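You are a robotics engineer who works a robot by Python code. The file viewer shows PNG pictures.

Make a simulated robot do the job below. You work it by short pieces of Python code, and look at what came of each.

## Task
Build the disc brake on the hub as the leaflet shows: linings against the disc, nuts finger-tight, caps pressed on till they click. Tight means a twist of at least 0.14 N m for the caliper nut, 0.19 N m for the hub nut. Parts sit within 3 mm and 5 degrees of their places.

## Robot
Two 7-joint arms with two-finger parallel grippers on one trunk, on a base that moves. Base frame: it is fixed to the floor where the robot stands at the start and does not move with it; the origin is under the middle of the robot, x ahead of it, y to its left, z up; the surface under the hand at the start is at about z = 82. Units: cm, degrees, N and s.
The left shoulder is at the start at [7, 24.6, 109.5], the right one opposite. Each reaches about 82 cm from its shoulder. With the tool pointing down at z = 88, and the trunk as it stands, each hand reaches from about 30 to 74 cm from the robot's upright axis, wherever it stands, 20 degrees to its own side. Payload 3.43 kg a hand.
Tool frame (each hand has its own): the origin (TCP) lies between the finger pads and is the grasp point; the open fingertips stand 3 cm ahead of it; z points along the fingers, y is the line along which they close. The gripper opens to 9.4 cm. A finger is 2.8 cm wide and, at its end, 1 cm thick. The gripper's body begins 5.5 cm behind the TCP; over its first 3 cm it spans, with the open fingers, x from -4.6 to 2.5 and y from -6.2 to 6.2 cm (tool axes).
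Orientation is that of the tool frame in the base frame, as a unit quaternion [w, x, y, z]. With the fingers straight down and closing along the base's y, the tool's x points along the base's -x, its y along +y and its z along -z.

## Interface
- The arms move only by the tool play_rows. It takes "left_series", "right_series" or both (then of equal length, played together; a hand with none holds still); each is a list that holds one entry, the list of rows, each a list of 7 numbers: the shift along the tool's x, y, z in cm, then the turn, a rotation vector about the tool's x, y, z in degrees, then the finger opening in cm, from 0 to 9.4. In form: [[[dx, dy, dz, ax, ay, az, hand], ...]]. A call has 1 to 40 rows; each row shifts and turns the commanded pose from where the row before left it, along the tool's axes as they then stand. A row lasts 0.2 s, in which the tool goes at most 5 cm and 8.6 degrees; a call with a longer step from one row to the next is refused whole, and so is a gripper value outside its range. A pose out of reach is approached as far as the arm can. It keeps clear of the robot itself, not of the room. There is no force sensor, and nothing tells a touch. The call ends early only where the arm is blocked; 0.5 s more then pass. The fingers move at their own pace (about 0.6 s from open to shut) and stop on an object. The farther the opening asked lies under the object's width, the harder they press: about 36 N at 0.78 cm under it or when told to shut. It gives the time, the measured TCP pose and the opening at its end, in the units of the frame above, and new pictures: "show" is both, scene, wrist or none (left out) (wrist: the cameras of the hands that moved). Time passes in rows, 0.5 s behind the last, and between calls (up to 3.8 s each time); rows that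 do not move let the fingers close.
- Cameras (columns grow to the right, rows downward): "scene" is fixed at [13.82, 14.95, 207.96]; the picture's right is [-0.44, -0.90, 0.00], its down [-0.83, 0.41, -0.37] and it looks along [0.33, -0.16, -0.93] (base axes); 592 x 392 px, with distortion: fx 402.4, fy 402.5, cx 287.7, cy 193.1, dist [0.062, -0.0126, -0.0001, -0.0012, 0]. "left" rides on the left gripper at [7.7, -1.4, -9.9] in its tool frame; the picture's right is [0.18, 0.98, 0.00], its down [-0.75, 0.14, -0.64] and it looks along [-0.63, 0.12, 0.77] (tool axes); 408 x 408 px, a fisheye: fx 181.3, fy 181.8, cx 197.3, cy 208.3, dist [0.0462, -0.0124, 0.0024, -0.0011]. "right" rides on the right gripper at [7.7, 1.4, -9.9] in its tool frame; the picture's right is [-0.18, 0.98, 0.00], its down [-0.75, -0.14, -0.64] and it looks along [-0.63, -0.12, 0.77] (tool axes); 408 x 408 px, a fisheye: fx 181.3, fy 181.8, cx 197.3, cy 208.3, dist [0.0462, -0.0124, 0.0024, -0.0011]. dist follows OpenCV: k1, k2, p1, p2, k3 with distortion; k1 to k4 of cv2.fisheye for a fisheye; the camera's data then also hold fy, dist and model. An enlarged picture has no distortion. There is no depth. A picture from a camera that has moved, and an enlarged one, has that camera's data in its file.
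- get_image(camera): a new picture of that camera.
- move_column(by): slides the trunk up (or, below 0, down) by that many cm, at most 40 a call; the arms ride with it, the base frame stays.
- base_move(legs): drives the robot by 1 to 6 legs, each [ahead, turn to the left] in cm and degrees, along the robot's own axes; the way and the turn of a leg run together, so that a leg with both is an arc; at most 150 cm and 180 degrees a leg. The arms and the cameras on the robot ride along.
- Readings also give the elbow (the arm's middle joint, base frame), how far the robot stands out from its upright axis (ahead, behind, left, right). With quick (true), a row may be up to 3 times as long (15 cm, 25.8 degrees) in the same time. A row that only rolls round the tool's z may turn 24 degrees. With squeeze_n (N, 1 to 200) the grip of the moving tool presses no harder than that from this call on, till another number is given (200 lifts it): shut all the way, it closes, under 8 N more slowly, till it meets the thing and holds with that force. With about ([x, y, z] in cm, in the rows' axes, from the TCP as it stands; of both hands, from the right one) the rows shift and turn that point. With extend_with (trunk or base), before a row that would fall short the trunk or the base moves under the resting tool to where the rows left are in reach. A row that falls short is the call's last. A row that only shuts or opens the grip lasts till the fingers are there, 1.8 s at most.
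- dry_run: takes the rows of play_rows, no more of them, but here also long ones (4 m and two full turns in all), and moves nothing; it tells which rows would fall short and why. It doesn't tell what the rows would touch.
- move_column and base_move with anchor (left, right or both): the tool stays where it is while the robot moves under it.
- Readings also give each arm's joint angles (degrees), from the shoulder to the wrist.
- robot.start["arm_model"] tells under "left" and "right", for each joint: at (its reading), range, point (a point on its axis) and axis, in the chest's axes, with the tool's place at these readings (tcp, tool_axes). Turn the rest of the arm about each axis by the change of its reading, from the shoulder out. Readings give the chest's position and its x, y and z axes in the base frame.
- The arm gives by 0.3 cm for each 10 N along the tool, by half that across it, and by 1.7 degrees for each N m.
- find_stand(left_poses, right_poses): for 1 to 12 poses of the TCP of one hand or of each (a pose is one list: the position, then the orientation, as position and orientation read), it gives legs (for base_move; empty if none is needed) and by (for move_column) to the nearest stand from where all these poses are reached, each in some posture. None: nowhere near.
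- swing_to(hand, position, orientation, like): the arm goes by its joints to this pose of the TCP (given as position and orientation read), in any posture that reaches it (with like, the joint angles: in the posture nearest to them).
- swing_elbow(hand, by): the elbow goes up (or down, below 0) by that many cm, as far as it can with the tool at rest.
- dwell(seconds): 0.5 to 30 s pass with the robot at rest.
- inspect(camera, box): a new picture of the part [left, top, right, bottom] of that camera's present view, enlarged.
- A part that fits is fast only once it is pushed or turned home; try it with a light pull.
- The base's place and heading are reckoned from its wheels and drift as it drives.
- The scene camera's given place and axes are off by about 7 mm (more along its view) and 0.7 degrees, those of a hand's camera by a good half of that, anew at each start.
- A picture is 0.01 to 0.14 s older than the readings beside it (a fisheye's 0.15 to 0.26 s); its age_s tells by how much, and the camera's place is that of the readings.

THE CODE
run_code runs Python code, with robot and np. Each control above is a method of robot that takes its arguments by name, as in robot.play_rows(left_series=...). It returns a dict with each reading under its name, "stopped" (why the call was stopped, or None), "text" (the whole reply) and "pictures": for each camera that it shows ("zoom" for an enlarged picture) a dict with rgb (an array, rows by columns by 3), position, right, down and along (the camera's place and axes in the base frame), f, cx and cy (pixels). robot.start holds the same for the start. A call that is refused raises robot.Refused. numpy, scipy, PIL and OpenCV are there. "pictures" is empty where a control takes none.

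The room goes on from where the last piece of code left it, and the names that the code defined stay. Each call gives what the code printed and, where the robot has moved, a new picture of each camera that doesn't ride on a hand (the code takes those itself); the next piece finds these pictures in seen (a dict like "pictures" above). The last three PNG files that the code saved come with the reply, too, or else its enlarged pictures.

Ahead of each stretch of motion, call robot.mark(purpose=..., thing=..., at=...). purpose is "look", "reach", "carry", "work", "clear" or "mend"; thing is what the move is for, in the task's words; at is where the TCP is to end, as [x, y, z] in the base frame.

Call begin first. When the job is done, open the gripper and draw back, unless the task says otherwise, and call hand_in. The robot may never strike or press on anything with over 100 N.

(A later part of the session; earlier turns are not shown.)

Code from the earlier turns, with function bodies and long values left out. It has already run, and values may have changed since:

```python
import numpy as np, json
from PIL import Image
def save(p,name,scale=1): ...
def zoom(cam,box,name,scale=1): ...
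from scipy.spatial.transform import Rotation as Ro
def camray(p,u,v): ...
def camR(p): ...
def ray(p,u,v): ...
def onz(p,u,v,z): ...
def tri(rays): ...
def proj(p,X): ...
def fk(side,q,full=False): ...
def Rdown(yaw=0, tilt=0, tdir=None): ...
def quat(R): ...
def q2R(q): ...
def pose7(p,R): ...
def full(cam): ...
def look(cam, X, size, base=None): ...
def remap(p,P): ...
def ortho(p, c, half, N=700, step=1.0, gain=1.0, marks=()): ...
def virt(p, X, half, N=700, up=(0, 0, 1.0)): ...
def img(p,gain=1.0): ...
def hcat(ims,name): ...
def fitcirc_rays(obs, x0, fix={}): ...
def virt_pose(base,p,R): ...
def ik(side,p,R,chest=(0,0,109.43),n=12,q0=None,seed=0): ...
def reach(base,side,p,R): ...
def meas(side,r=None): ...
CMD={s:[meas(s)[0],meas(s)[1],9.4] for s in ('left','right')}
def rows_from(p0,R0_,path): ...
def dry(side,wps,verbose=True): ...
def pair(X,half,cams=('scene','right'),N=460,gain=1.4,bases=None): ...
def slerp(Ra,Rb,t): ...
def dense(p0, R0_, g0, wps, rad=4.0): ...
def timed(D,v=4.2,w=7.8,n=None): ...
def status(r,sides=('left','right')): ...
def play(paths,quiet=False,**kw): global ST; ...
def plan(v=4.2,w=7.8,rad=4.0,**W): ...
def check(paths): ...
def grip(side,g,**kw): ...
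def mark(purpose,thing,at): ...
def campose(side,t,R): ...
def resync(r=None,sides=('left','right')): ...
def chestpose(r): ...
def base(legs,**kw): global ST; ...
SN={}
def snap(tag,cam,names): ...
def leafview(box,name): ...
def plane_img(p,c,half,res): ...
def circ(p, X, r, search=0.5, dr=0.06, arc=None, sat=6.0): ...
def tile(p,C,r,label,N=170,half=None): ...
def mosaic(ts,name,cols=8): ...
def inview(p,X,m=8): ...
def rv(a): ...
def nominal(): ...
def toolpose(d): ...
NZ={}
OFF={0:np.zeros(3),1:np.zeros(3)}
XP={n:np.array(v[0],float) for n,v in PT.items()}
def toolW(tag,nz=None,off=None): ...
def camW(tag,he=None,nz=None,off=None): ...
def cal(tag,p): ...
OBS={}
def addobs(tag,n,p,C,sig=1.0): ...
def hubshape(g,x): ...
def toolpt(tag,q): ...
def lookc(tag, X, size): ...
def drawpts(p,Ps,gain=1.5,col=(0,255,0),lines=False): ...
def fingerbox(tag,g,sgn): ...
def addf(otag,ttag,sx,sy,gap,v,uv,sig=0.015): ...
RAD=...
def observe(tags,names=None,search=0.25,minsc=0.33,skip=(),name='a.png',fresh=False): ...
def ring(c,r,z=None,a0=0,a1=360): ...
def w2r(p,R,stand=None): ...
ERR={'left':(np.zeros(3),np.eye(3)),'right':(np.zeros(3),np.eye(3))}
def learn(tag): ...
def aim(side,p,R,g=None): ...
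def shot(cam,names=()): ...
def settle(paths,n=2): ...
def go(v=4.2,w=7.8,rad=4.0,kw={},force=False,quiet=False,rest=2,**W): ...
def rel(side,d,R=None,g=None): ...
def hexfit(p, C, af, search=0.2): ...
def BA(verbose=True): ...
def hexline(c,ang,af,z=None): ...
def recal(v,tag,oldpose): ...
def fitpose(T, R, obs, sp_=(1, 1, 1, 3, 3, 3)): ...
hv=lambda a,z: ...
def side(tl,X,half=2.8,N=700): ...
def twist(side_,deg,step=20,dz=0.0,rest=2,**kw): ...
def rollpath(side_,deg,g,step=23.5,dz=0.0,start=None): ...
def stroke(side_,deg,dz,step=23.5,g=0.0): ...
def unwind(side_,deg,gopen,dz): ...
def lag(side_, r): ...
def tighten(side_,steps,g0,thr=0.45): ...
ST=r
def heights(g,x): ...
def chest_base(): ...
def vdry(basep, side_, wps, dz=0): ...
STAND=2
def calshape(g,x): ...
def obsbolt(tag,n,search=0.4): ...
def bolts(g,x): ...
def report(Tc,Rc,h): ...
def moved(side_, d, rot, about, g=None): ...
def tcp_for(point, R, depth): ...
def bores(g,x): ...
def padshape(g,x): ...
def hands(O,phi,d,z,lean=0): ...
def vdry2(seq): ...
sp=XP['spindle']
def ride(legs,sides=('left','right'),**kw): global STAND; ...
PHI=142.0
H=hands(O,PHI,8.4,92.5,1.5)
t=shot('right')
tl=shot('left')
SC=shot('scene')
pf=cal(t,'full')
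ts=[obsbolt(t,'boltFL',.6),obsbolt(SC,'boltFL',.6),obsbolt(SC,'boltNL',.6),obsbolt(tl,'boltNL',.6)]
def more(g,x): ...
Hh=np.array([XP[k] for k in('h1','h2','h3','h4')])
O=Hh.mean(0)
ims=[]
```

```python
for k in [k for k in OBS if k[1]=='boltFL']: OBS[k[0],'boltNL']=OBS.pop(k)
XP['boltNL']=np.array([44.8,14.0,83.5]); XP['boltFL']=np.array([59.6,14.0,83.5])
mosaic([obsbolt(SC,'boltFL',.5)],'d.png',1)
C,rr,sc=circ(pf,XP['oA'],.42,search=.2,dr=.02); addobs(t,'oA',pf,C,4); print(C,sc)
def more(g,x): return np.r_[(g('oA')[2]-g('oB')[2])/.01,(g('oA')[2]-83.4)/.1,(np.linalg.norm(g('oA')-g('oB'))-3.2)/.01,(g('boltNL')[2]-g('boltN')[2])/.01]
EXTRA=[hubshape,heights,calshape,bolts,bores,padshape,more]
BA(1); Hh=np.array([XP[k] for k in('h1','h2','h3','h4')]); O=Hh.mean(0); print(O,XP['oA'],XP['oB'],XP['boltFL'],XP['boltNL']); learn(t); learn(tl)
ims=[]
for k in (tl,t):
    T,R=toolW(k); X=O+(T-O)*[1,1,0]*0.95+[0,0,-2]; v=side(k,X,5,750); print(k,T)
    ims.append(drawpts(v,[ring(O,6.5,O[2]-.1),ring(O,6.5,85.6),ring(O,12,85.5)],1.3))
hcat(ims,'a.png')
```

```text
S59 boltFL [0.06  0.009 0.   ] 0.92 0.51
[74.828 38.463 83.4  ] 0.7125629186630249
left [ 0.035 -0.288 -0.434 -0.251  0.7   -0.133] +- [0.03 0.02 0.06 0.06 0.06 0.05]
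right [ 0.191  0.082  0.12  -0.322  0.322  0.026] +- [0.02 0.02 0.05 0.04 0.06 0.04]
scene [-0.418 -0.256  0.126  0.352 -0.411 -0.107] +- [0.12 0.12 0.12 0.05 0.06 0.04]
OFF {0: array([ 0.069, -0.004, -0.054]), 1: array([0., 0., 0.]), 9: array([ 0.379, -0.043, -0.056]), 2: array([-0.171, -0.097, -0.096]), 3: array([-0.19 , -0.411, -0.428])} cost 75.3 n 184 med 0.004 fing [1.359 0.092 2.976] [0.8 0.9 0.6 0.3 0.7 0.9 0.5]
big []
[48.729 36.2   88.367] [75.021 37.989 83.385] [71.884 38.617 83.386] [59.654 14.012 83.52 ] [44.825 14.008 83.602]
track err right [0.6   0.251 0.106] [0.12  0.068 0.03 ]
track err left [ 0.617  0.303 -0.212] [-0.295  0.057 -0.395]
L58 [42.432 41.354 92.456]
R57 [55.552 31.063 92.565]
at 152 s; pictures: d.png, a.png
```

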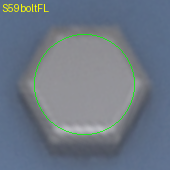

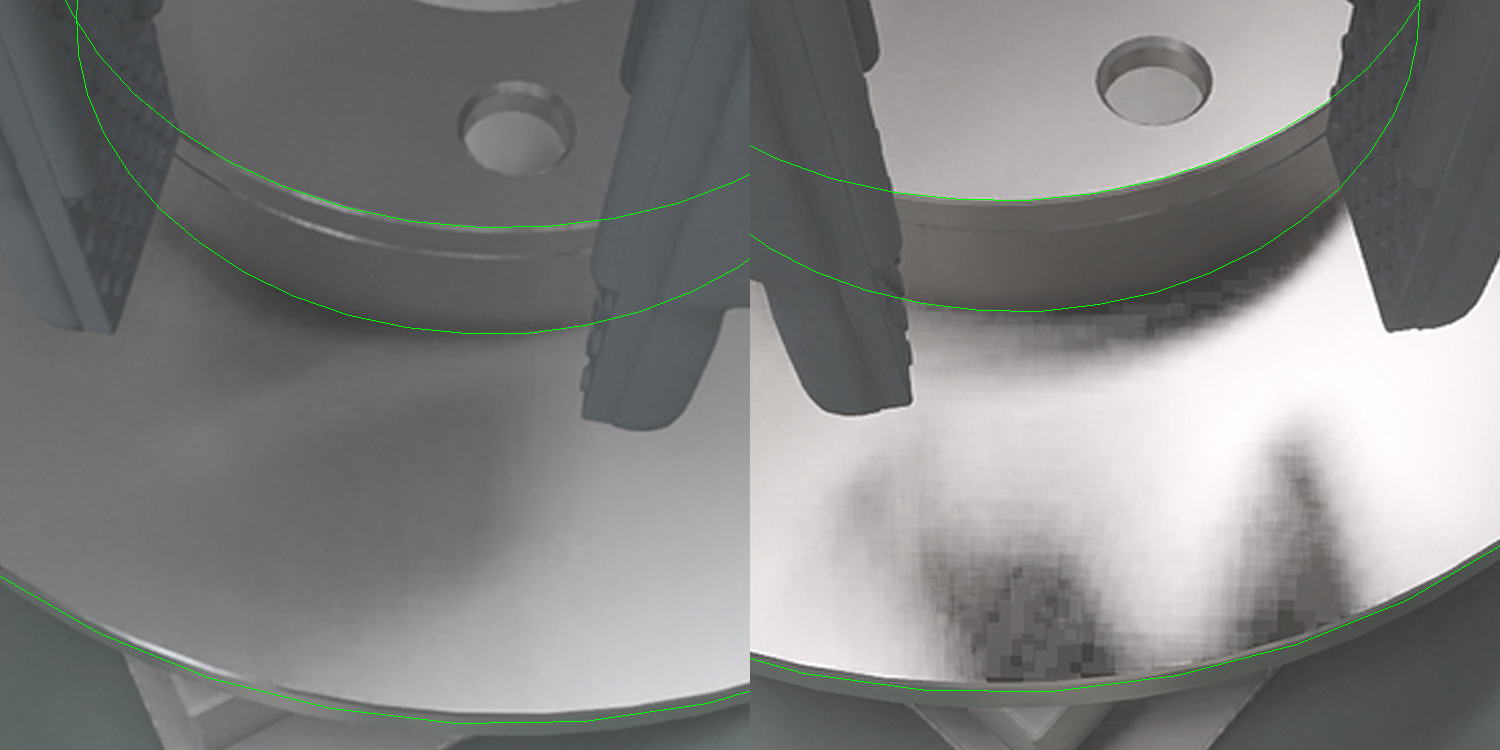

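```python
def both(H): return {s:[aim(s,*H[s])] for s in H}
def both2(*Hs): return {s:[aim(s,*H[s]) for H in Hs] for s in ('left','right')}
ZG=89.13
r=go(v=1.6,rad=0.3,rest=0,quiet=True,**both2(hands(O,PHI,8.0,ZG,1.5)))
r=go(v=0.35,rest=2,**both2(hands(O,PHI,6.8,ZG,1.5)))
def span():
    a,b=meas('left')[0],meas('right')[0]; c=np.linalg.norm((CMD['left'][0]+ERR['left'][0]-CMD['right'][0]-ERR['right'][0])[:2]); m=np.linalg.norm((a-b)[:2])
    print('span',round(m,2),'commanded',round(c,2),'force ~',round((m-c)/0.03),'N; sag',[round(float(meas(s)[0][2]-CMD[s][0][2]-ERR[s][0][2]),2) for s in('left','right')])
span()
t=shot('right'); tl=shot('left'); ims=[]
for k in (tl,t):
    T,R=toolW(k); X=O+(T-O)*[1,1,0]*0.9+[0,0,-1.2]; ims.append(drawpts(side(k,X,4.5,750),[ring(O,6.5,O[2])]+[ring(h,.77) for h in Hh],1.3))
hcat(ims,'a.png')
```

```text
left at [42.69 41.01 89.17] err [ 0.051  0.579 -0.172] rot [0.86 0.93 0.21] gap 5.05 q [127.9, 21.6, 21.6, 112.9, -51.6, -40.2, -4.6]
right at [54.47 31.86 89.31] err [ 1.035 -0.33   0.286] rot [-0.51 -0.97 -0.68] gap 4.97 q [69.8, 5.4, 95.7, 73.6, -76.8, -106.0, -8.6]
t 155.3 stopped None chest [15.21, 0.86, 120.06]
span 14.92 commanded 13.6 force ~ 44 N; sag [0.04, 0.18]
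R60 tool [54.565 31.432 89.242] tilt [-0.11  0.27]
L61 tool [42.749 40.635 89.185] tilt [0.29 0.31]
at 155 s; pictures: scene, a.png
```

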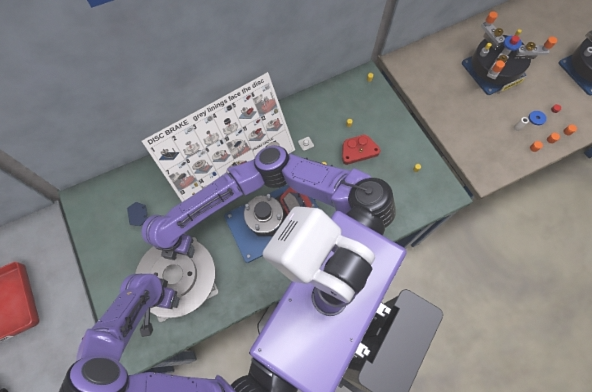

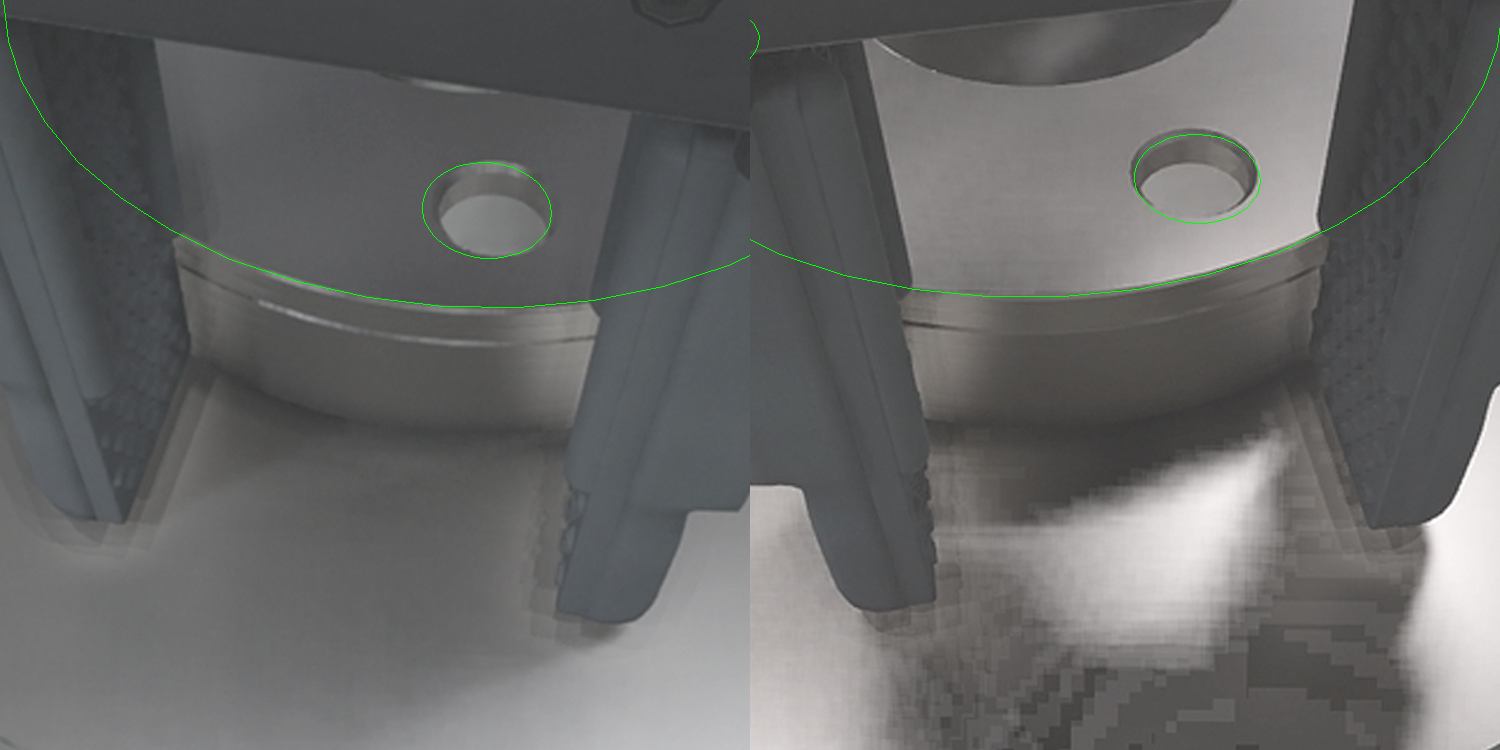

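```python
def holepix(k,C):
    p=lookc(k,C,1.8); c,rr,sc=circ(p,C,.77,search=0.35,dr=0.02); T,R=toolW(k); return R.T@(c-T),sc
h0={k:holepix(k,h) for k,h in ((tl,XP['h4']),(t,XP['h2']))}; print(h0); h0=[v[0] for v in h0.values()]
mark('carry','disc',hands(sp,PHI-20,7.4,94.2)['right'][0])
r=go(v=0.6,rest=3,left=[rel('left',(0,0,2))],right=[rel('right',(0,0,2))]); span()
t=shot('right'); tl=shot('left'); ims=[]
for k,h in zip((tl,t),h0):
    T,R=toolW(k); print(holepix(k,T+R@h)); ims.append(drawpts(side(k,T+R@[-0.5,0,2],4.5,750),[ring(T+R@h,.77)],1.3))
hcat(ims,'a.png')
```

```text
{'L61': (array([-2.623, -1.067,  0.811]), 0.44310101866722107), 'R60': (array([-2.801, -1.231,  0.892]), 0.7127585411071777)}
left at [42.72 41.1  90.42] err [ 0.081  0.669 -0.922] rot [ 0.8   1.79 -0.27] gap 5.09 q [129.6, 23.2, 22.8, 113.8, -50.3, -43.6, -4.3]
right at [54.55 31.98 90.38] err [ 1.115 -0.21  -0.644] rot [-0.94 -1.19 -0.1 ] gap 5.08 q [70.9, 5.5, 96.5, 74.8, -74.8, -108.6, -7.3]
t 157.0 stopped None chest [15.42, 1.15, 120.09]
span 14.94 commanded 13.6 force ~ 45 N; sag [-0.71, -0.75]
R62 tool [54.656 31.566 90.459] tilt [ 0.13 -0.1 ]
L63 tool [42.774 40.772 90.458] tilt [-0.57  0.12]
(array([-2.577, -0.962,  0.811]), 0.13206255435943604)
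(array([-2.889, -1.468,  0.892]), 0.1451336145401001)
at 157 s; pictures: scene, a.png
```

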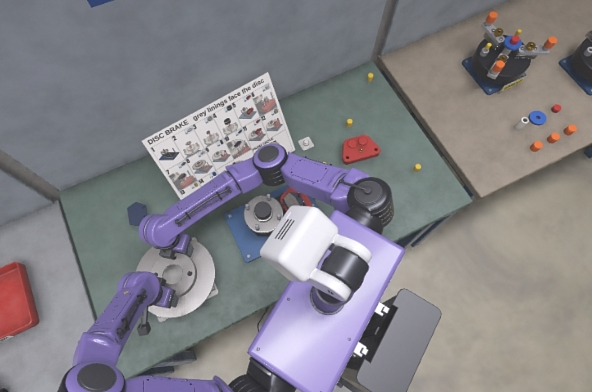

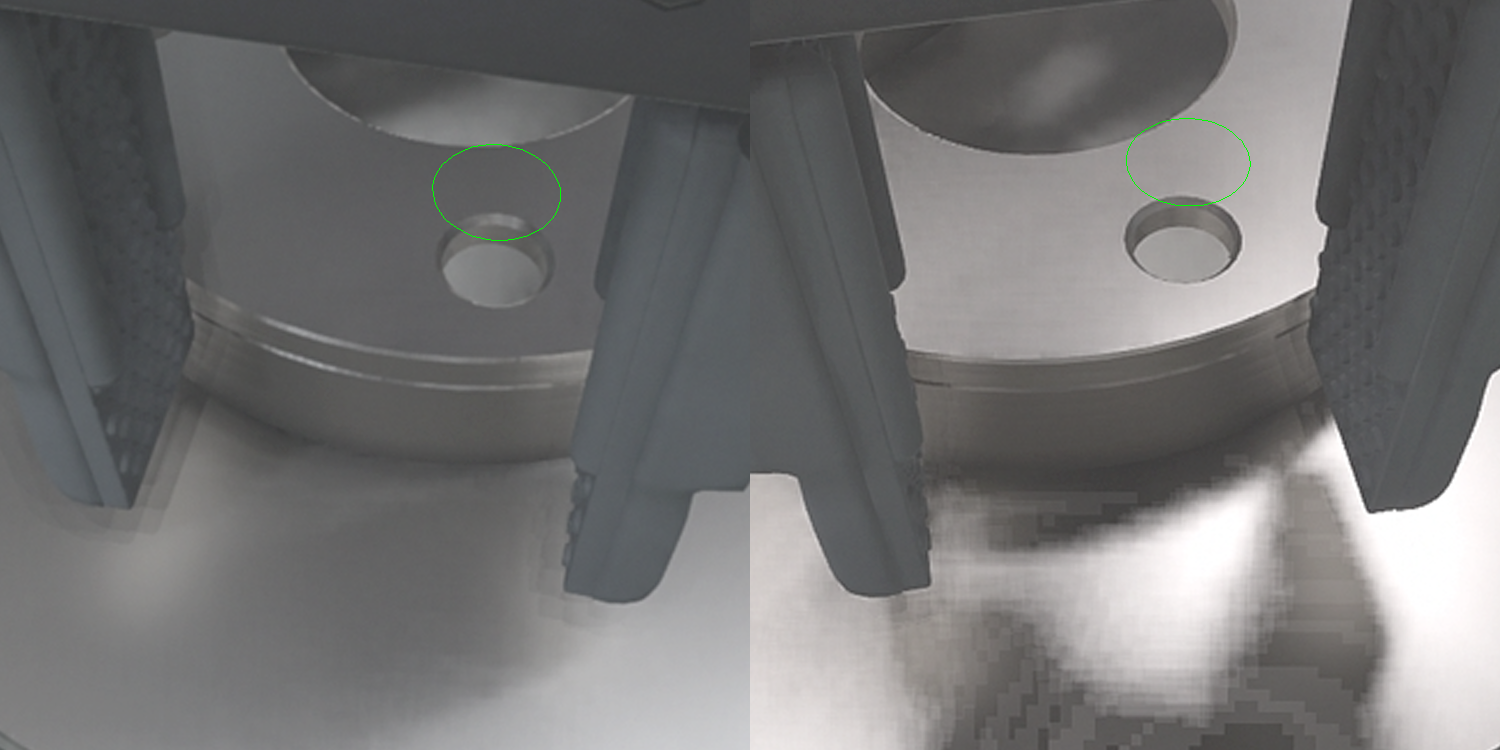

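```python
SC=shot('scene')
for k,n in ((tl,'h4'),(t,'h2')):
    p=lookc(k,XP[n],2.5); c,rr,sc=circ(p,XP[n],.77,search=0.6,dr=0.02); print(k,c-XP[n],rr,sc)
for n in ('h1','h3'):
    p=lookc(SC,XP[n],2.5); c,rr,sc=circ(p,XP[n],.77,search=0.6,dr=0.02); print('scene',n,c-XP[n],rr,sc)
ims=[]
for k in (tl,t):
    T,R=toolW(k); X=O+(T-O)*[1,1,0]*1.6+[0,0,-4]; ims.append(drawpts(side(k,X,4,600),[ring(O,12,85.7),ring(O,12,84.7)],1.5))
ims.append(drawpts(side(SC,O-[0,0,3],14,600),[ring(O,12,85.7)],1.2)); hcat(ims,'a.png')
print(ST['text'])
```

```text
L63 [-0.049 -0.041  0.   ] 0.7749457763319877 0.4398878514766693
R62 [ 0.064 -0.001  0.   ] 0.7728684049091359 0.8241124749183655
scene h1 [-0.043  0.03   0.   ] 0.772528932341728 0.412583589553833
scene h3 [0.038 0.004 0.   ] 0.7755605552769276 0.7789316177368164
clock: 157.0
left_position: [42.72, 41.1, 90.42]
left_orientation: [-0.005, 0.321, 0.947, 0.0]
left_finger_gap: 5.09
left_joint angles: [129.6, 23.2, 22.8, 113.8, -50.3, -43.6, -4.3]
left_elbow: [21.78, 46.16, 135.27]
right_position: [54.55, 31.98, 90.38]
right_orientation: [0.001, 0.946, -0.323, 0.001]
right_finger_gap: 5.08
right_joint angles: [70.9, 5.5, 96.5, 74.8, -74.8, -108.6, -7.3]
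right_elbow: [57.61, -1.58, 111.13]
left joints allow a turn about the tool's z of: [180.0, -220.0]
right joints allow a turn about the tool's z of: [220.0, -160.0]
trunk travel left (down, up): [-78.2, 5.8]
robot x, y, heading: [14.85, 0.89, 32.0]
stands out: [55.3, 27.2, 42.2, 31.1]
chest position: [15.42, 1.15, 120.09]
chest axes: [[0.8495, 0.5276, -0.0024], [-0.5276, 0.8495, -0.0009], [0.0016, 0.002, 1.0]]
at 157 s; pictures: a.png
```

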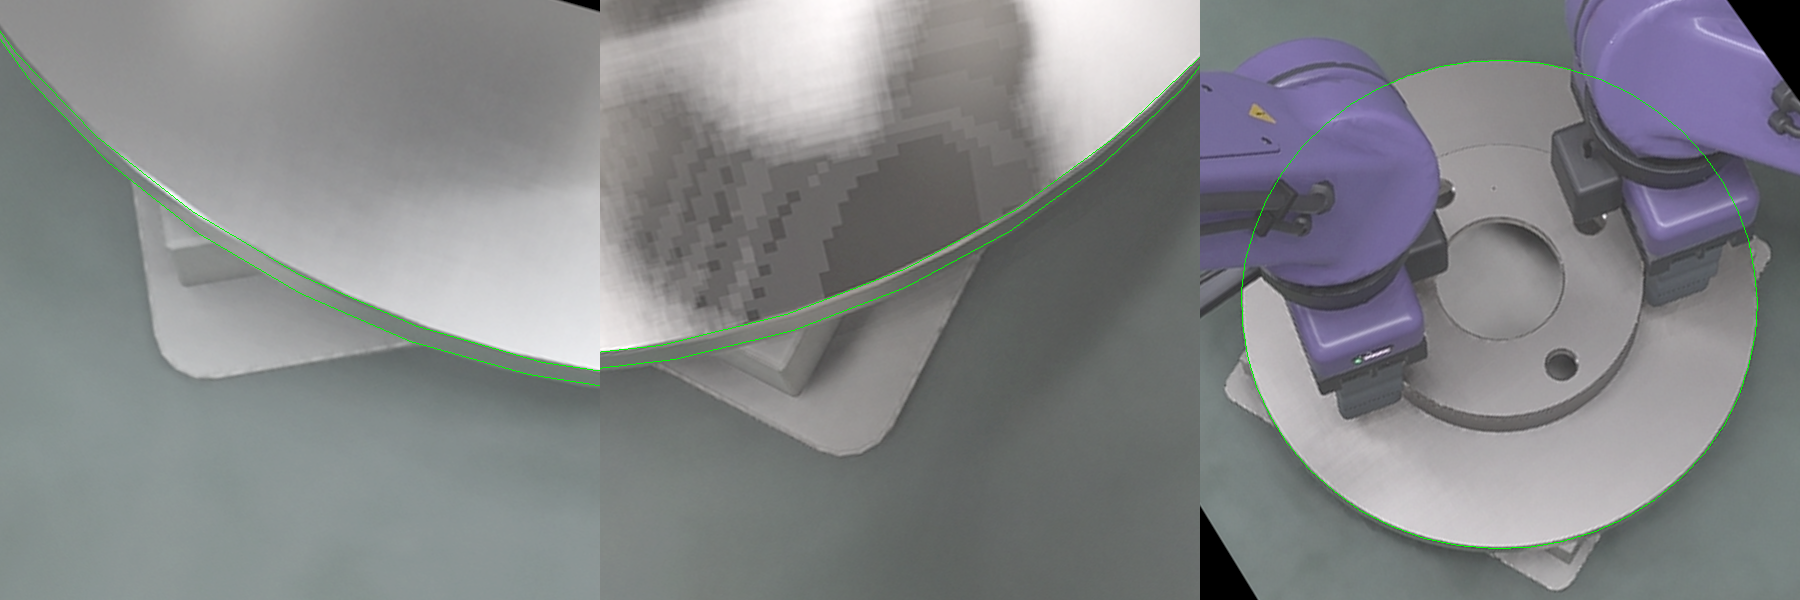

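```python
vs3=[]
for k in (tl,t):
    T,R=toolW(k); X=O+(T-O)*[1,1,0]*1.6+[0,0,-4]; vs3.append(side(k,X,4,600))
print('rail corner L',onz(vs3[0],172,249,84.7)-O,'base',onz(vs3[0],182,287,82.3)-O,'plate',onz(vs3[0],160,362,82.3)-O,onz(vs3[0],400,347,82.3)-O)
print('rail corner R',onz(vs3[1],183,369,84.7)-O,'base',onz(vs3[1],203,396,82.3)-O,'plate',onz(vs3[1],60,372,82.3)-O,onz(vs3[1],370,275,82.3)-O)
LAM=28.0; GF=3.5
def fork(Oc,phi,zb,n=0.0,dr=0.0,dz=0.0,lam=LAM,e=1.25):
    # Oc: disc centre, zb: height of the rim's lower edge, n: push along the finger's normal beyond contact
    H={}
    for s,psi in (('left',phi),('right',phi+180)):
        ev=np.array([np.cos(np.radians(psi)),np.sin(np.radians(psi)),0]); R=Rdown(psi,lam,psi+180)
        c=np.array([Oc[0],Oc[1],zb])+11.82*ev
        H[s]=(c-1.36*R[:,0]-(2.98-e)*R[:,2]+n*R[:,0]+dr*ev+[0,0,dz],R)
    return H
PH2=162.0; sp=XP['spindle']; b=(15.3,.9,32)
def wdry(seq):
    a={s+'_series':[rows_from(CMD[s][0],CMD[s][1],[aim(s,*H[s],GF) for H in seq])] for s in ('left','right')}
    return robot.dry_run(**a)['text']
def hands2(d,z,phi,turn):
    H=hands(O,phi,d,z); return {s:(H[s][0],H[s][1]@rv([0,0,turn])) for s in H}
pre=[hands2(9,91,PHI,0),hands2(13,95,152,70),hands2(14.5,94,160,150),fork(O,PH2,84.75,dr=2.5,dz=3.5),fork(O,PH2,84.75,dr=.5),fork(O,PH2,84.75,n=.66)]
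mid=(O+sp)/2+[3,0,0]
car=[fork(O,PH2,92,n=.66),fork(O+[1,-2,0],PH2-3,98.3,n=.66),fork(mid,PH2-12,98.3,n=.66),fork(sp,PH2-20,98.3,n=.66),fork(sp,PH2-20,89.7,n=.66),fork(sp,PH2-20,89.7,dr=2)]
print(wdry(pre)); print(wdry(pre+car))
for H in (pre[-1],car[1],car[3]):
    print({s:(H[s][0]-19*H[s][1][:,2]).round(1) for s in H})
```

```text
rail corner L [-8.638  8.865 -3.667] base [-8.591  8.944 -6.067] plate [-9.663  9.441 -6.067] [-10.055   5.889  -6.067]
rail corner R [ 8.603 -8.988 -3.667] base [ 8.662 -8.942 -6.067] plate [ 6.601 -9.595 -6.067] [10.038 -6.16  -6.067]
every row is in reach
every row is in reach
{'left': array([ 27.6,  43.1, 102.7]), 'right': array([ 69.8,  29.3, 102.7])}
{'left': array([ 29. ,  42.1, 116.3]), 'right': array([ 70.4,  26.3, 116.3])}
{'left': array([ 34.8,  18.4, 116.3]), 'right': array([ 69.7,  -8.9, 116.3])}
at 157 s; pictures: scene, 684_zoom.png, 685_zoom.png
```

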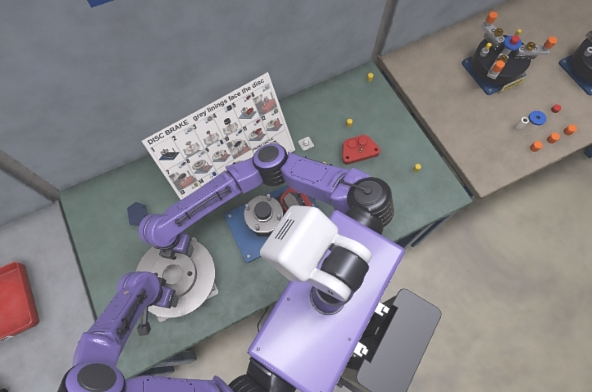

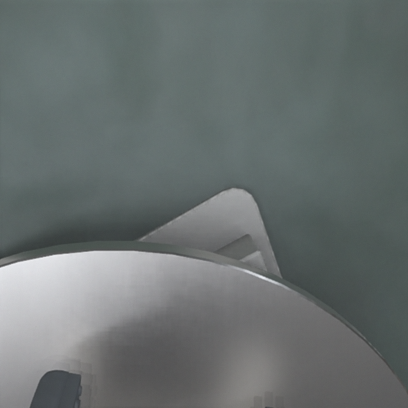

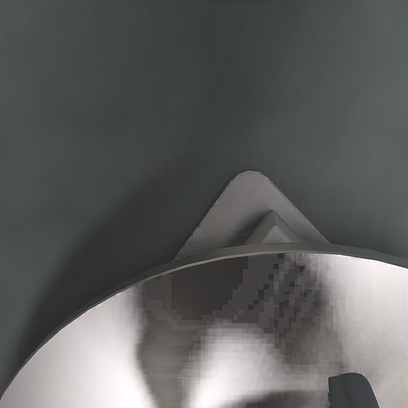

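```python
pS=cal(SC,'full'); print(onz(pS,189,213,82.3),onz(pS,141,139,106.3),onz(pS,141,139,104))
mark('mend','disc',fork(O,PH2,84.75)['right'][0])
def seqW(seq,g=None): return {s:[aim(s,*H[s],g) for H in seq] for s in ('left','right')}
r=go(v=0.7,rest=0,quiet=True,**seqW([hands(O,PHI,8.3,90.5,1.5)]))
r=go(v=3,rad=2,rest=3,**seqW(pre[1:4],GF))
t=shot('right'); tl=shot('left')
observe([t,tl],['h1','h2','h3','h4'],fresh=True,search=0.4,minsc=0.4,name='b.png')
hcat([img(SN[k]['full']).resize((816,816),Image.LANCZOS) for k in (tl,t)],'a.png')
```

```text
[66.993 25.571 82.3  ] [ 83.768  27.508 106.3  ] [ 85.358  27.798 104.   ]
left at [33.01 41.3  89.18] err [ 0.553  0.085 -0.171] rot [ 0.06  0.24 -0.3 ] gap 3.51 q [132.2, 95.3, 17.7, 137.4, -101.5, -52.5, -167.2]
right at [64.   31.66 89.18] err [0.384 0.255 0.147] rot [0.21 0.04 0.38] gap 3.48 q [74.6, 2.7, 93.2, 37.5, -42.5, -100.0, 110.9]
t 163.9 stopped None chest [15.24, 0.88, 120.28]
R65 tool [64.033 31.129 89.116] tilt [-26.61   8.18]
L66 tool [33.077 41.079 89.192] tilt [26.38 -8.  ]
at 164 s; pictures: scene, b.png, a.png
```

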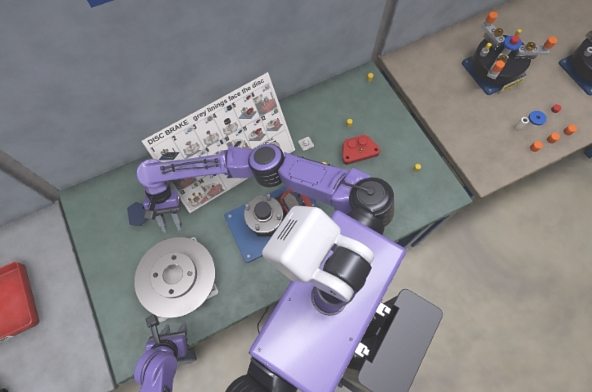

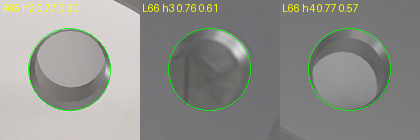

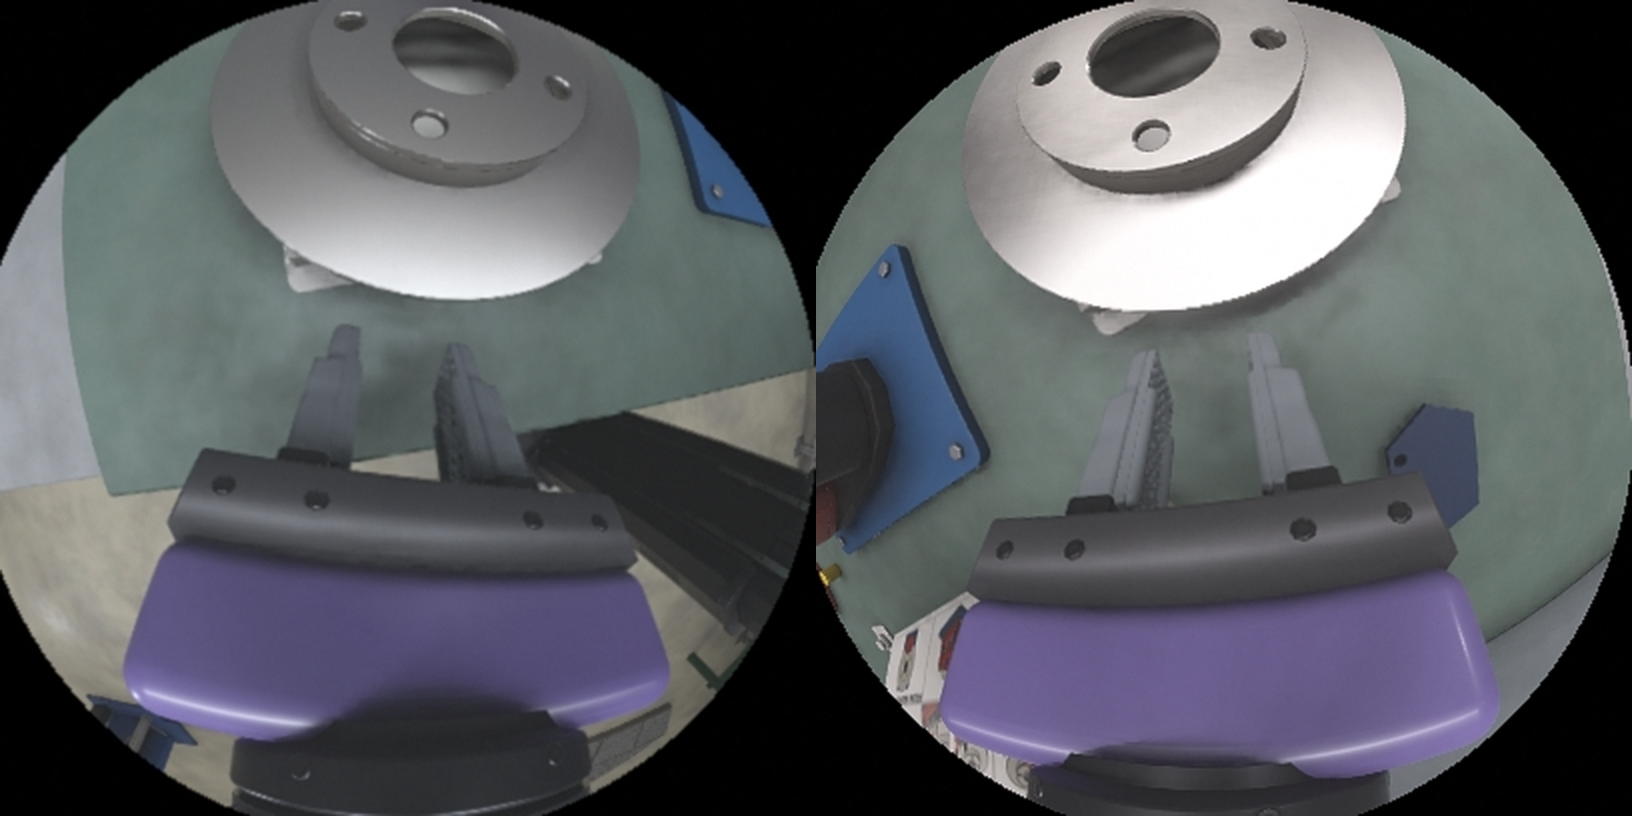

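```python
ts=[obsbolt(t,'boltFL'),obsbolt(t,'boltNL'),obsbolt(tl,'boltNL')]; mosaic(ts,'d.png',3)
BA(1); Hh=np.array([XP[k] for k in('h1','h2','h3','h4')]); O=Hh.mean(0); print(O); learn(t); learn(tl)
r=go(v=1.2,rad=0.5,rest=2,**seqW([fork(O,PH2,84.75,dr=1.2,dz=0.9),fork(O,PH2,84.75,dr=.5),fork(O,PH2,84.75,dr=0.05)]))
t=shot('right'); tl=shot('left'); ims=[]; Hc=fork(O,PH2,84.75)
for k,s in ((tl,'left'),(t,'right')):
    T,R=toolW(k); print(s,T-Hc[s][0]); ims.append(drawpts(side(k,T+R@[1.36,0,1],4,700),[ring(O,12,85.7)],1.4))
hcat(ims,'a.png')
```

```text
R65 boltFL [ 0.002 -0.109  0.   ] 0.99 0.38
R65 boltNL [ 0.03 -0.05  0.  ] 0.97 0.51
L66 boltNL [-0.06  -0.197  0.   ] 1.05 0.57
left [ 0.034 -0.292 -0.433 -0.242  0.708 -0.144] +- [0.03 0.02 0.05 0.05 0.06 0.05]
right [ 0.196  0.078  0.119 -0.331  0.321  0.013] +- [0.02 0.01 0.05 0.04 0.06 0.04]
scene [-0.4   -0.256  0.122  0.346 -0.4   -0.095] +- [0.11 0.12 0.11 0.05 0.06 0.04]
OFF {0: array([ 0.072, -0.006, -0.055]), 1: array([0., 0., 0.]), 9: array([ 0.383, -0.044, -0.055]), 2: array([-0.17 , -0.095, -0.094]), 3: array([-0.209, -0.372, -0.422])} cost 81.2 n 190 med 0.004 fing [1.359 0.093 2.982] [0.9 0.9 0.6 0.6 0.5 1.  0.6]
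big []
[48.713 36.188 88.381]
track err right [0.333 0.211 0.094] [0.174 0.087 0.466]
track err left [ 0.533  0.242 -0.167] [ 0.036  0.224 -0.236]
left at [35.33 40.73 85.61] err [ 0.446  0.242 -0.196] rot [ 0.17  0.07 -0.41] gap 3.52 q [119.4, 72.3, 21.4, 131.3, -116.3, -31.8, -151.4]
right at [61.97 32.34 85.67] err [0.416 0.207 0.125] rot [0.16 0.08 0.38] gap 3.48 q [71.9, 0.7, 90.6, 36.7, -44.5, -94.3, 108.9]
t 165.8 stopped None chest [15.22, 0.87, 120.28]
R67 tool [61.992 31.923 85.659] tilt [-26.48   8.33]
L68 tool [35.417 40.501 85.605] tilt [26.68 -8.33]
left [-0.139  0.038 -0.034]
right [0.123 0.009 0.02 ]
at 166 s; pictures: scene, d.png, a.png
```

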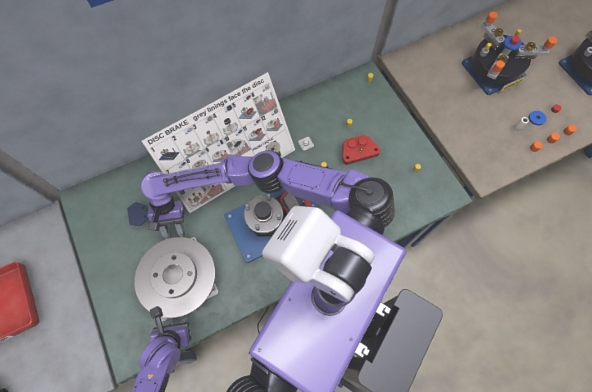

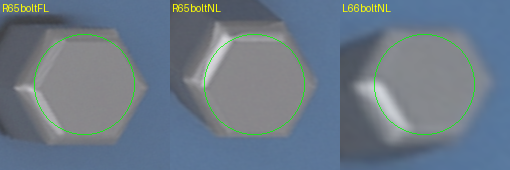

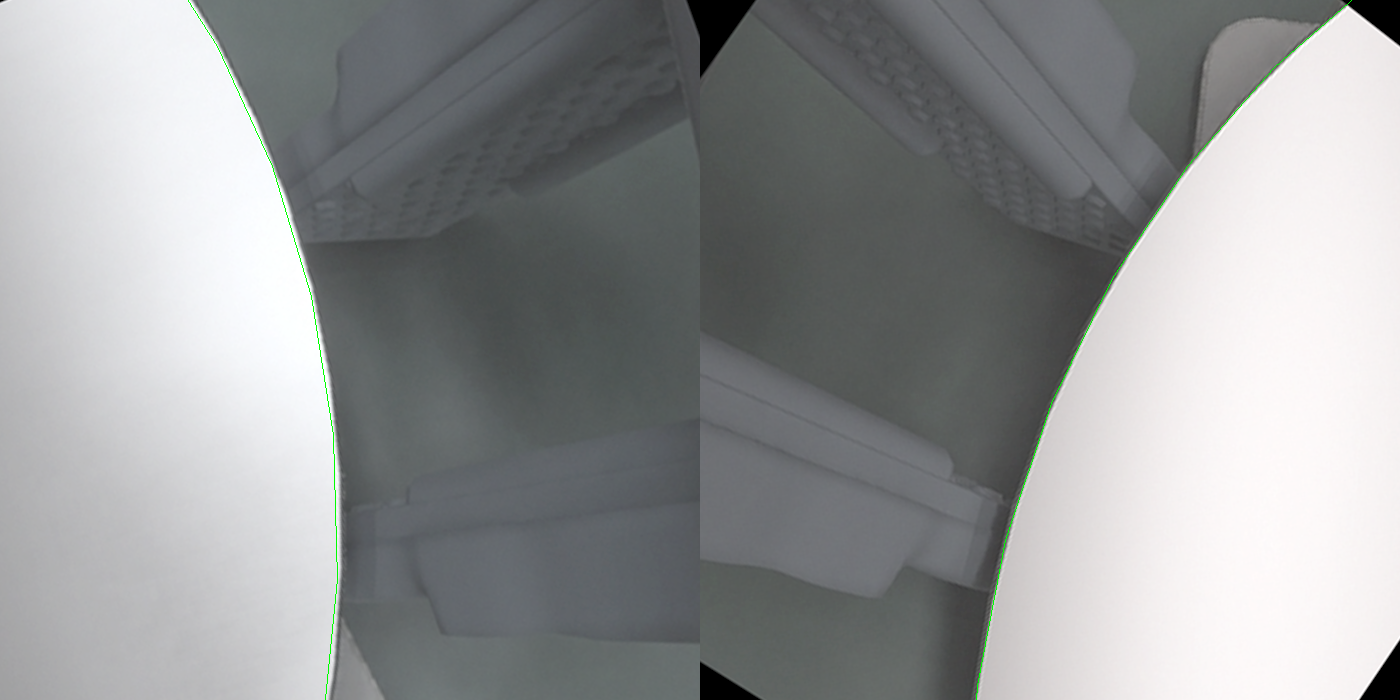

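```python
NP=0.72
mark('carry','disc',fork(sp,PH2-20,89.7)['right'][0])
r=go(v=0.35,rest=1,**seqW([fork(O,PH2,84.75,n=NP)]))
def span2():
    a,b=meas('left')[0],meas('right')[0]; c=np.linalg.norm((CMD['left'][0]+ERR['left'][0]-CMD['right'][0]-ERR['right'][0])[:2]); m=np.linalg.norm((a-b)[:2])
    print('span',round(m,2),'commanded',round(c,2),'; deflection in tool axes',[(CMD[s][1].T@(meas(s)[0]-CMD[s][0]-ERR[s][0])).round(2) for s in('left','right')])
span2()
r=go(v=0.6,rest=3,**seqW([fork(O,PH2,86.75,n=NP)])); span2()
t=shot('right'); tl=shot('left'); SC=shot('scene'); ims=[]
def discfit(Oc,ang,views,search=0.5):
    # Oc: guess of the hat top's centre; returns the disc's frame from the holes seen in the given snapshots
    Rd=rv([0,0,ang]); obs=[]; ts=[]
    for k in views:
        for j in range(4):
            m=5*np.array([np.cos(j*np.pi/2),np.sin(j*np.pi/2),0]); c=Oc+Rd@m; b=cal(k,'full'); uv=proj(b,c)[0]
            if SN[k]['cam']!='scene' and np.hypot(uv[0]-b['cx'],uv[1]-b['cy'])>197: continue
            p=b if SN[k]['cam']!='scene' and np.hypot(uv[0]-b['cx'],uv[1]-b['cy'])>160 else lookc(k,c,2.4)
            if not inview(p,c): p=b
            C,rr,sc=circ(p,c,.775,search=search,dr=0.02); ok=sc>0.4 and abs(rr-.775)<.05
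            ts.append(tile(p,C,rr,'%s %d %.2f %.2f%s'%(k,j,rr,sc,'' if ok else ' NO'),140))
            if ok and (p is not b): obs.append((p,m,proj(p,C)[0]))
    mosaic(ts,'b.png',len(ts))
    Td,Rd=fitpose(np.array(Oc,float),Rd,obs); print('disc',Td,'rot',np.degrees(Ro.from_matrix(Rd).as_rotvec()),'normal',np.degrees(Rd[:2,2])); return Td,Rd
Td,Rd=discfit(O+[0,0,1.9],65.0,(t,tl,SC),0.8)
for k,s in ((tl,'left'),(t,'right')):
    T,R=toolW(k); ims.append(drawpts(side(k,T+R@[1.36,0,1],4,700),[ring(Td,12,Td[2]-2.68)],1.4))
hcat(ims,'a.png')
```

```text
left at [35.44 40.62 85.62] err [-0.098  0.339 -0.524] rot [ 0.27  0.9  -0.3 ] gap 3.53 q [119.6, 71.1, 21.6, 131.3, -115.0, -32.4, -150.7]
right at [61.96 32.31 85.7 ] err [ 1.06  -0.03  -0.183] rot [-0.26 -0.79  0.2 ] gap 3.47 q [71.2, 1.5, 92.7, 38.7, -47.5, -94.8, 110.6]
t 166.8 stopped None chest [15.3, 1.02, 120.21]
span 27.79 commanded 26.39 ; deflection in tool axes [array([-0.73,  0.1 ,  0.02]), array([-0.81, -0.  , -0.11])]
left at [35.59 40.66 87.12] err [ 0.052  0.379 -1.024] rot [ 0.1   1.63 -0.61] gap 3.53 q [125.1, 72.0, 19.3, 133.0, -109.4, -35.1, -153.5]
right at [62.05 32.24 87.23] err [ 1.15  -0.1   -0.653] rot [-0.77 -0.96  0.21] gap 3.47 q [73.1, 3.5, 91.9, 42.6, -46.3, -95.7, 113.7]
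t 168.5 stopped None chest [15.5, 1.17, 120.21]
span 27.77 commanded 26.39 ; deflection in tool axes [array([-0.85,  0.01,  0.52]), array([-1.12, -0.04,  0.25])]
R69 tool [62.119 31.85  87.181] tilt [-25.44   7.61]
L70 tool [35.734 40.474 87.183] tilt [25.07 -8.42]
fit res [0.01  0.082 0.022 0.045 0.03  0.004] drot [-0.4   0.27  0.37]
disc [48.961 36.198 89.884] rot [-0.511  0.017 65.375] normal [-0.247  0.416]
at 169 s; pictures: scene, b.png, a.png
```

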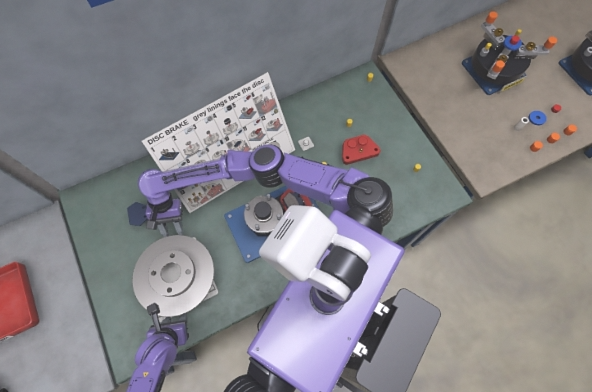

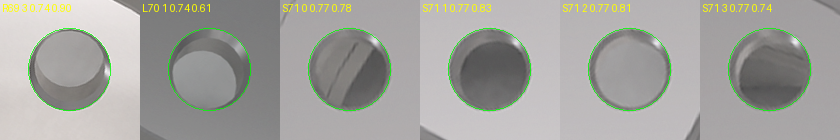

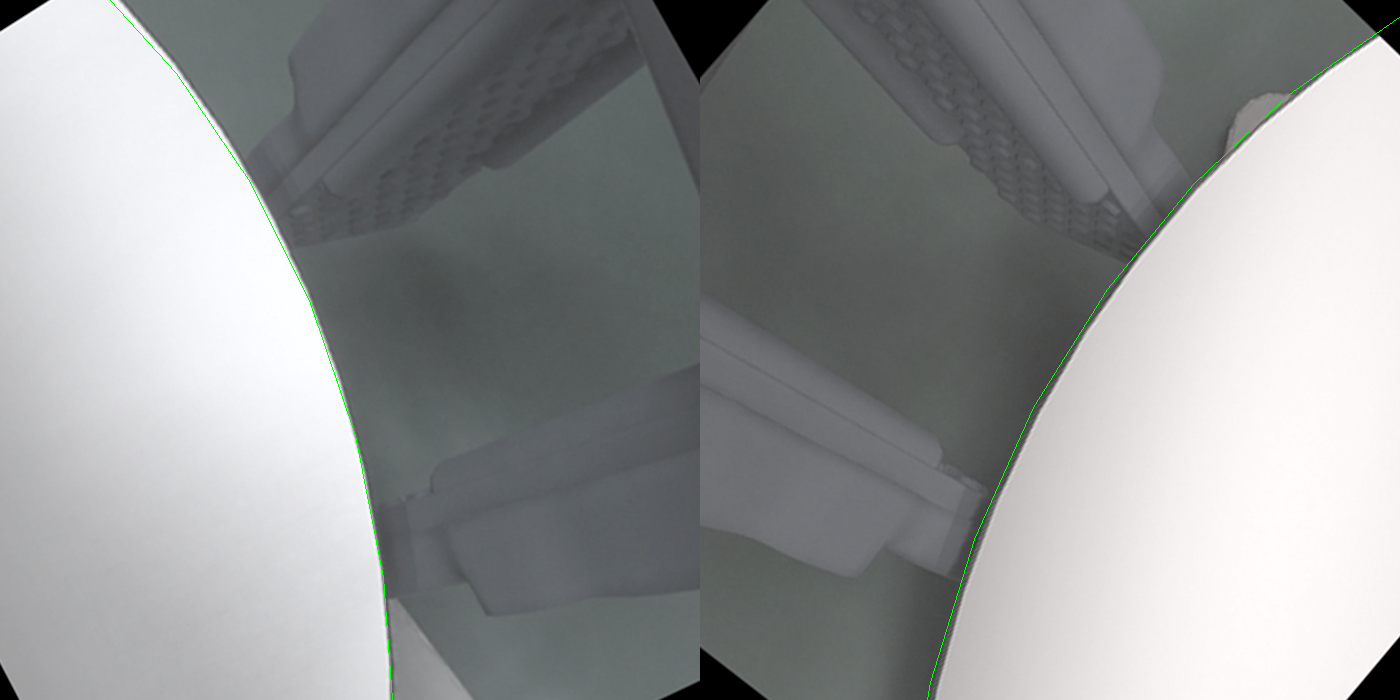

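```python
DISC=[np.array([O[0],O[1],86.75]),rv([0,0,PH2])]
H0_=fork([0,0],0,0,n=NP)
def discpaths(wps,v=2.0,w=2.5,rad=3.0):
    pa=timed(dense(DISC[0],DISC[1],GF,wps,rad),v,w); out={'left':[],'right':[]}
    for p,R,_ in pa:
        for s in out: out[s].append(aim(s,p+R@H0_[s][0],R@H0_[s][1],GF))
    return out,pa[-1]
def carry(wps,v=2.0,w=2.5,rad=3.0,rest=3):
    paths,last=discpaths(wps,v,w,rad); c=check(paths)
    if 'every row is in reach' not in c['text']: print(c['text']); raise RuntimeError
    r=play(settle(paths,rest)); DISC[0],DISC[1]=last[0],last[1]; span2(); return r
sp=XP['spindle']; hubc=np.array([sp[0]-0.2,sp[1],98.3])
r=carry([((O[0]+0.5,O[1]-0.5,98.3),rv([0,0,PH2-2])),((mid[0],mid[1],98.5),rv([0,0,PH2-12])),(hubc,rv([0,0,PH2-20.3]))],rad=[4,8])
t=shot('right'); tl=shot('left'); SC=shot('scene')
hcat([img(SN[k]['full']).resize((816,816),Image.LANCZOS) for k in (tl,t)],'a.png')
```

```text
left at [41.48 13.54 98.78] err [ 0.227  0.568 -0.914] rot [ 0.45  1.68 -0.15] gap 3.56 q [125.8, 19.4, 57.4, 139.5, -96.9, -40.0, -111.9]
right at [63.38 -3.61 98.8 ] err [ 1.093 -0.406 -0.633] rot [-0.74 -0.67  0.12] gap 3.46 q [79.5, 85.8, 93.4, 119.6, -39.5, -94.0, 128.4]
t 173.8 stopped None chest [15.48, 0.96, 120.27]
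span 27.82 commanded 26.39 ; deflection in tool axes [array([-0.74, -0.07,  0.45]), array([-1.21, -0.01,  0.19])]
R72 tool [63.121 -4.019 98.838] tilt [-20.83  16.18]
L73 tool [41.346 13.215 98.871] tilt [ 20.26 -16.49]
at 174 s; pictures: scene, a.png
```

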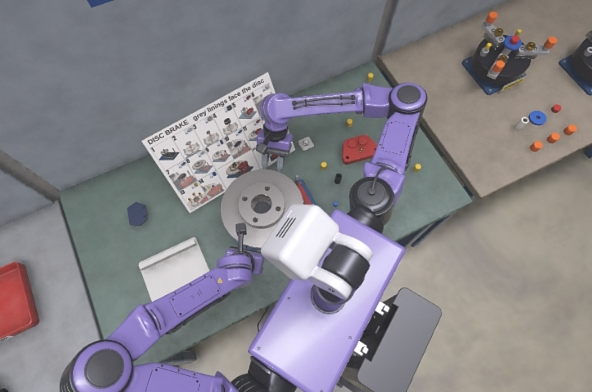

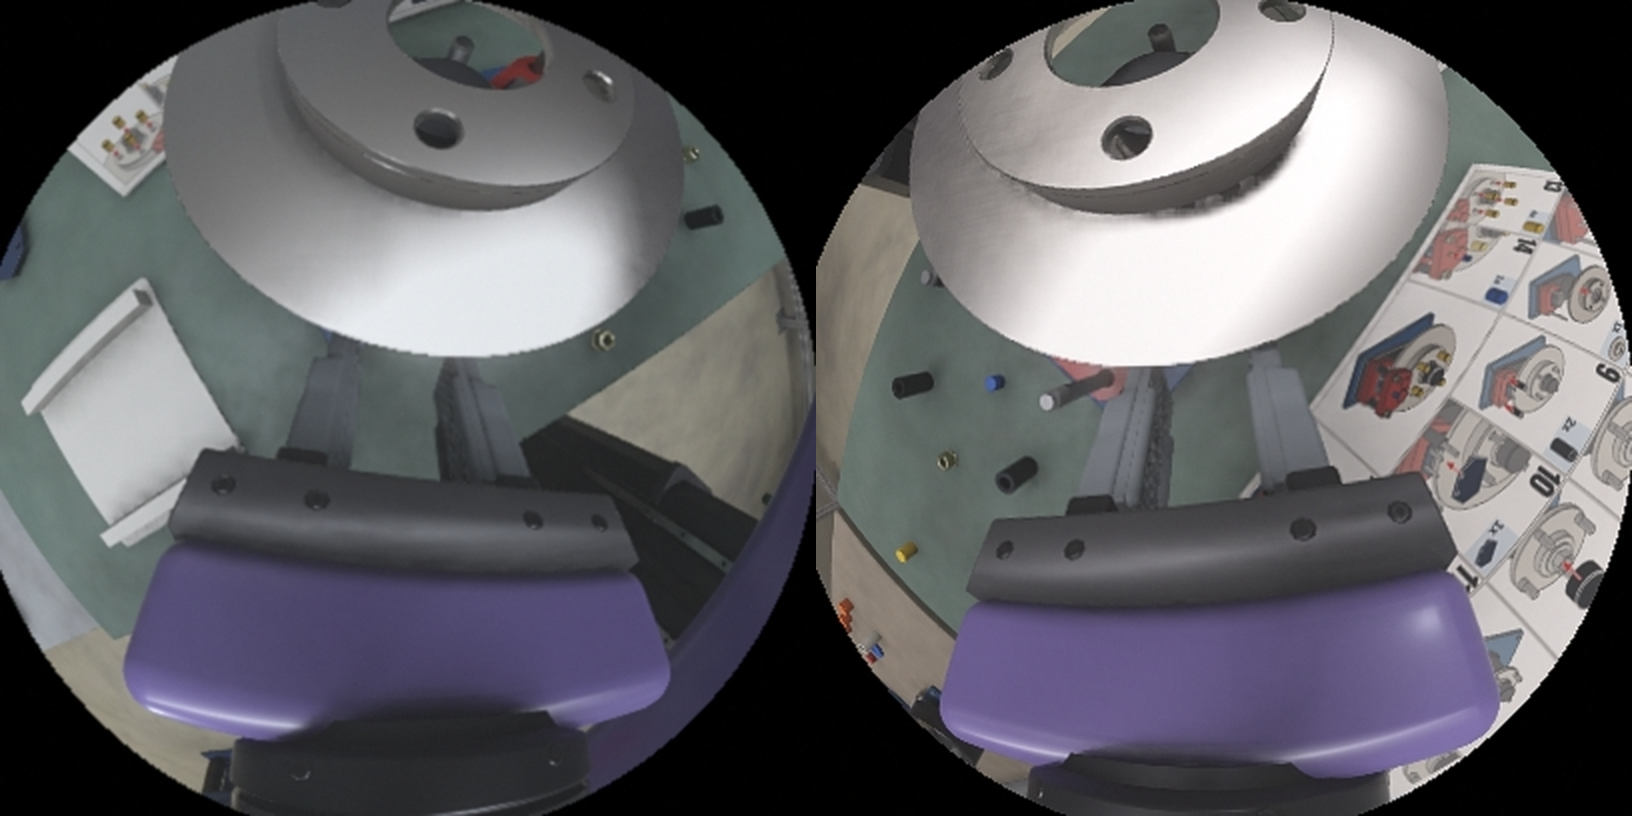

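```python
observe([t],['cF','cN','blue','sp1','sp2','yel4'],fresh=True,search=0.35,minsc=0.28,name='c.png')
observe([tl],['sp2'],fresh=True,search=0.35,minsc=0.28,name='d.png')
BA(0); sp=XP['spindle']; print(NZ[t],sp)
wa=np.degrees(np.arctan2(*(XP['wFL']-XP['wNR'])[1::-1])); print('stud angle',wa)
Td,Rd=discfit(np.array([sp[0],sp[1],101.5]),45.0,(t,tl,SC),0.5); print('offset',sp-Td)
drawpts(side(SC,Td,8,800),[ring(Td,3.0),ring(sp,2.45,96.8)],1.3).save('a.png')
```

```text
[ 0.036  0.048 -0.007 -0.097 -0.154 -0.018] [52.233  4.737 95.764]
stud angle 44.97910910680071
fit res [0.011 0.008 0.003 0.009 0.005 0.008] drot [0.07 0.8  0.23]
disc [ 52.299   4.708 101.47 ] rot [-0.251  0.788 45.234] normal [0.615 0.521]
offset [-0.066  0.03  -5.706]
at 174 s; pictures: c.png, b.png, a.png
```

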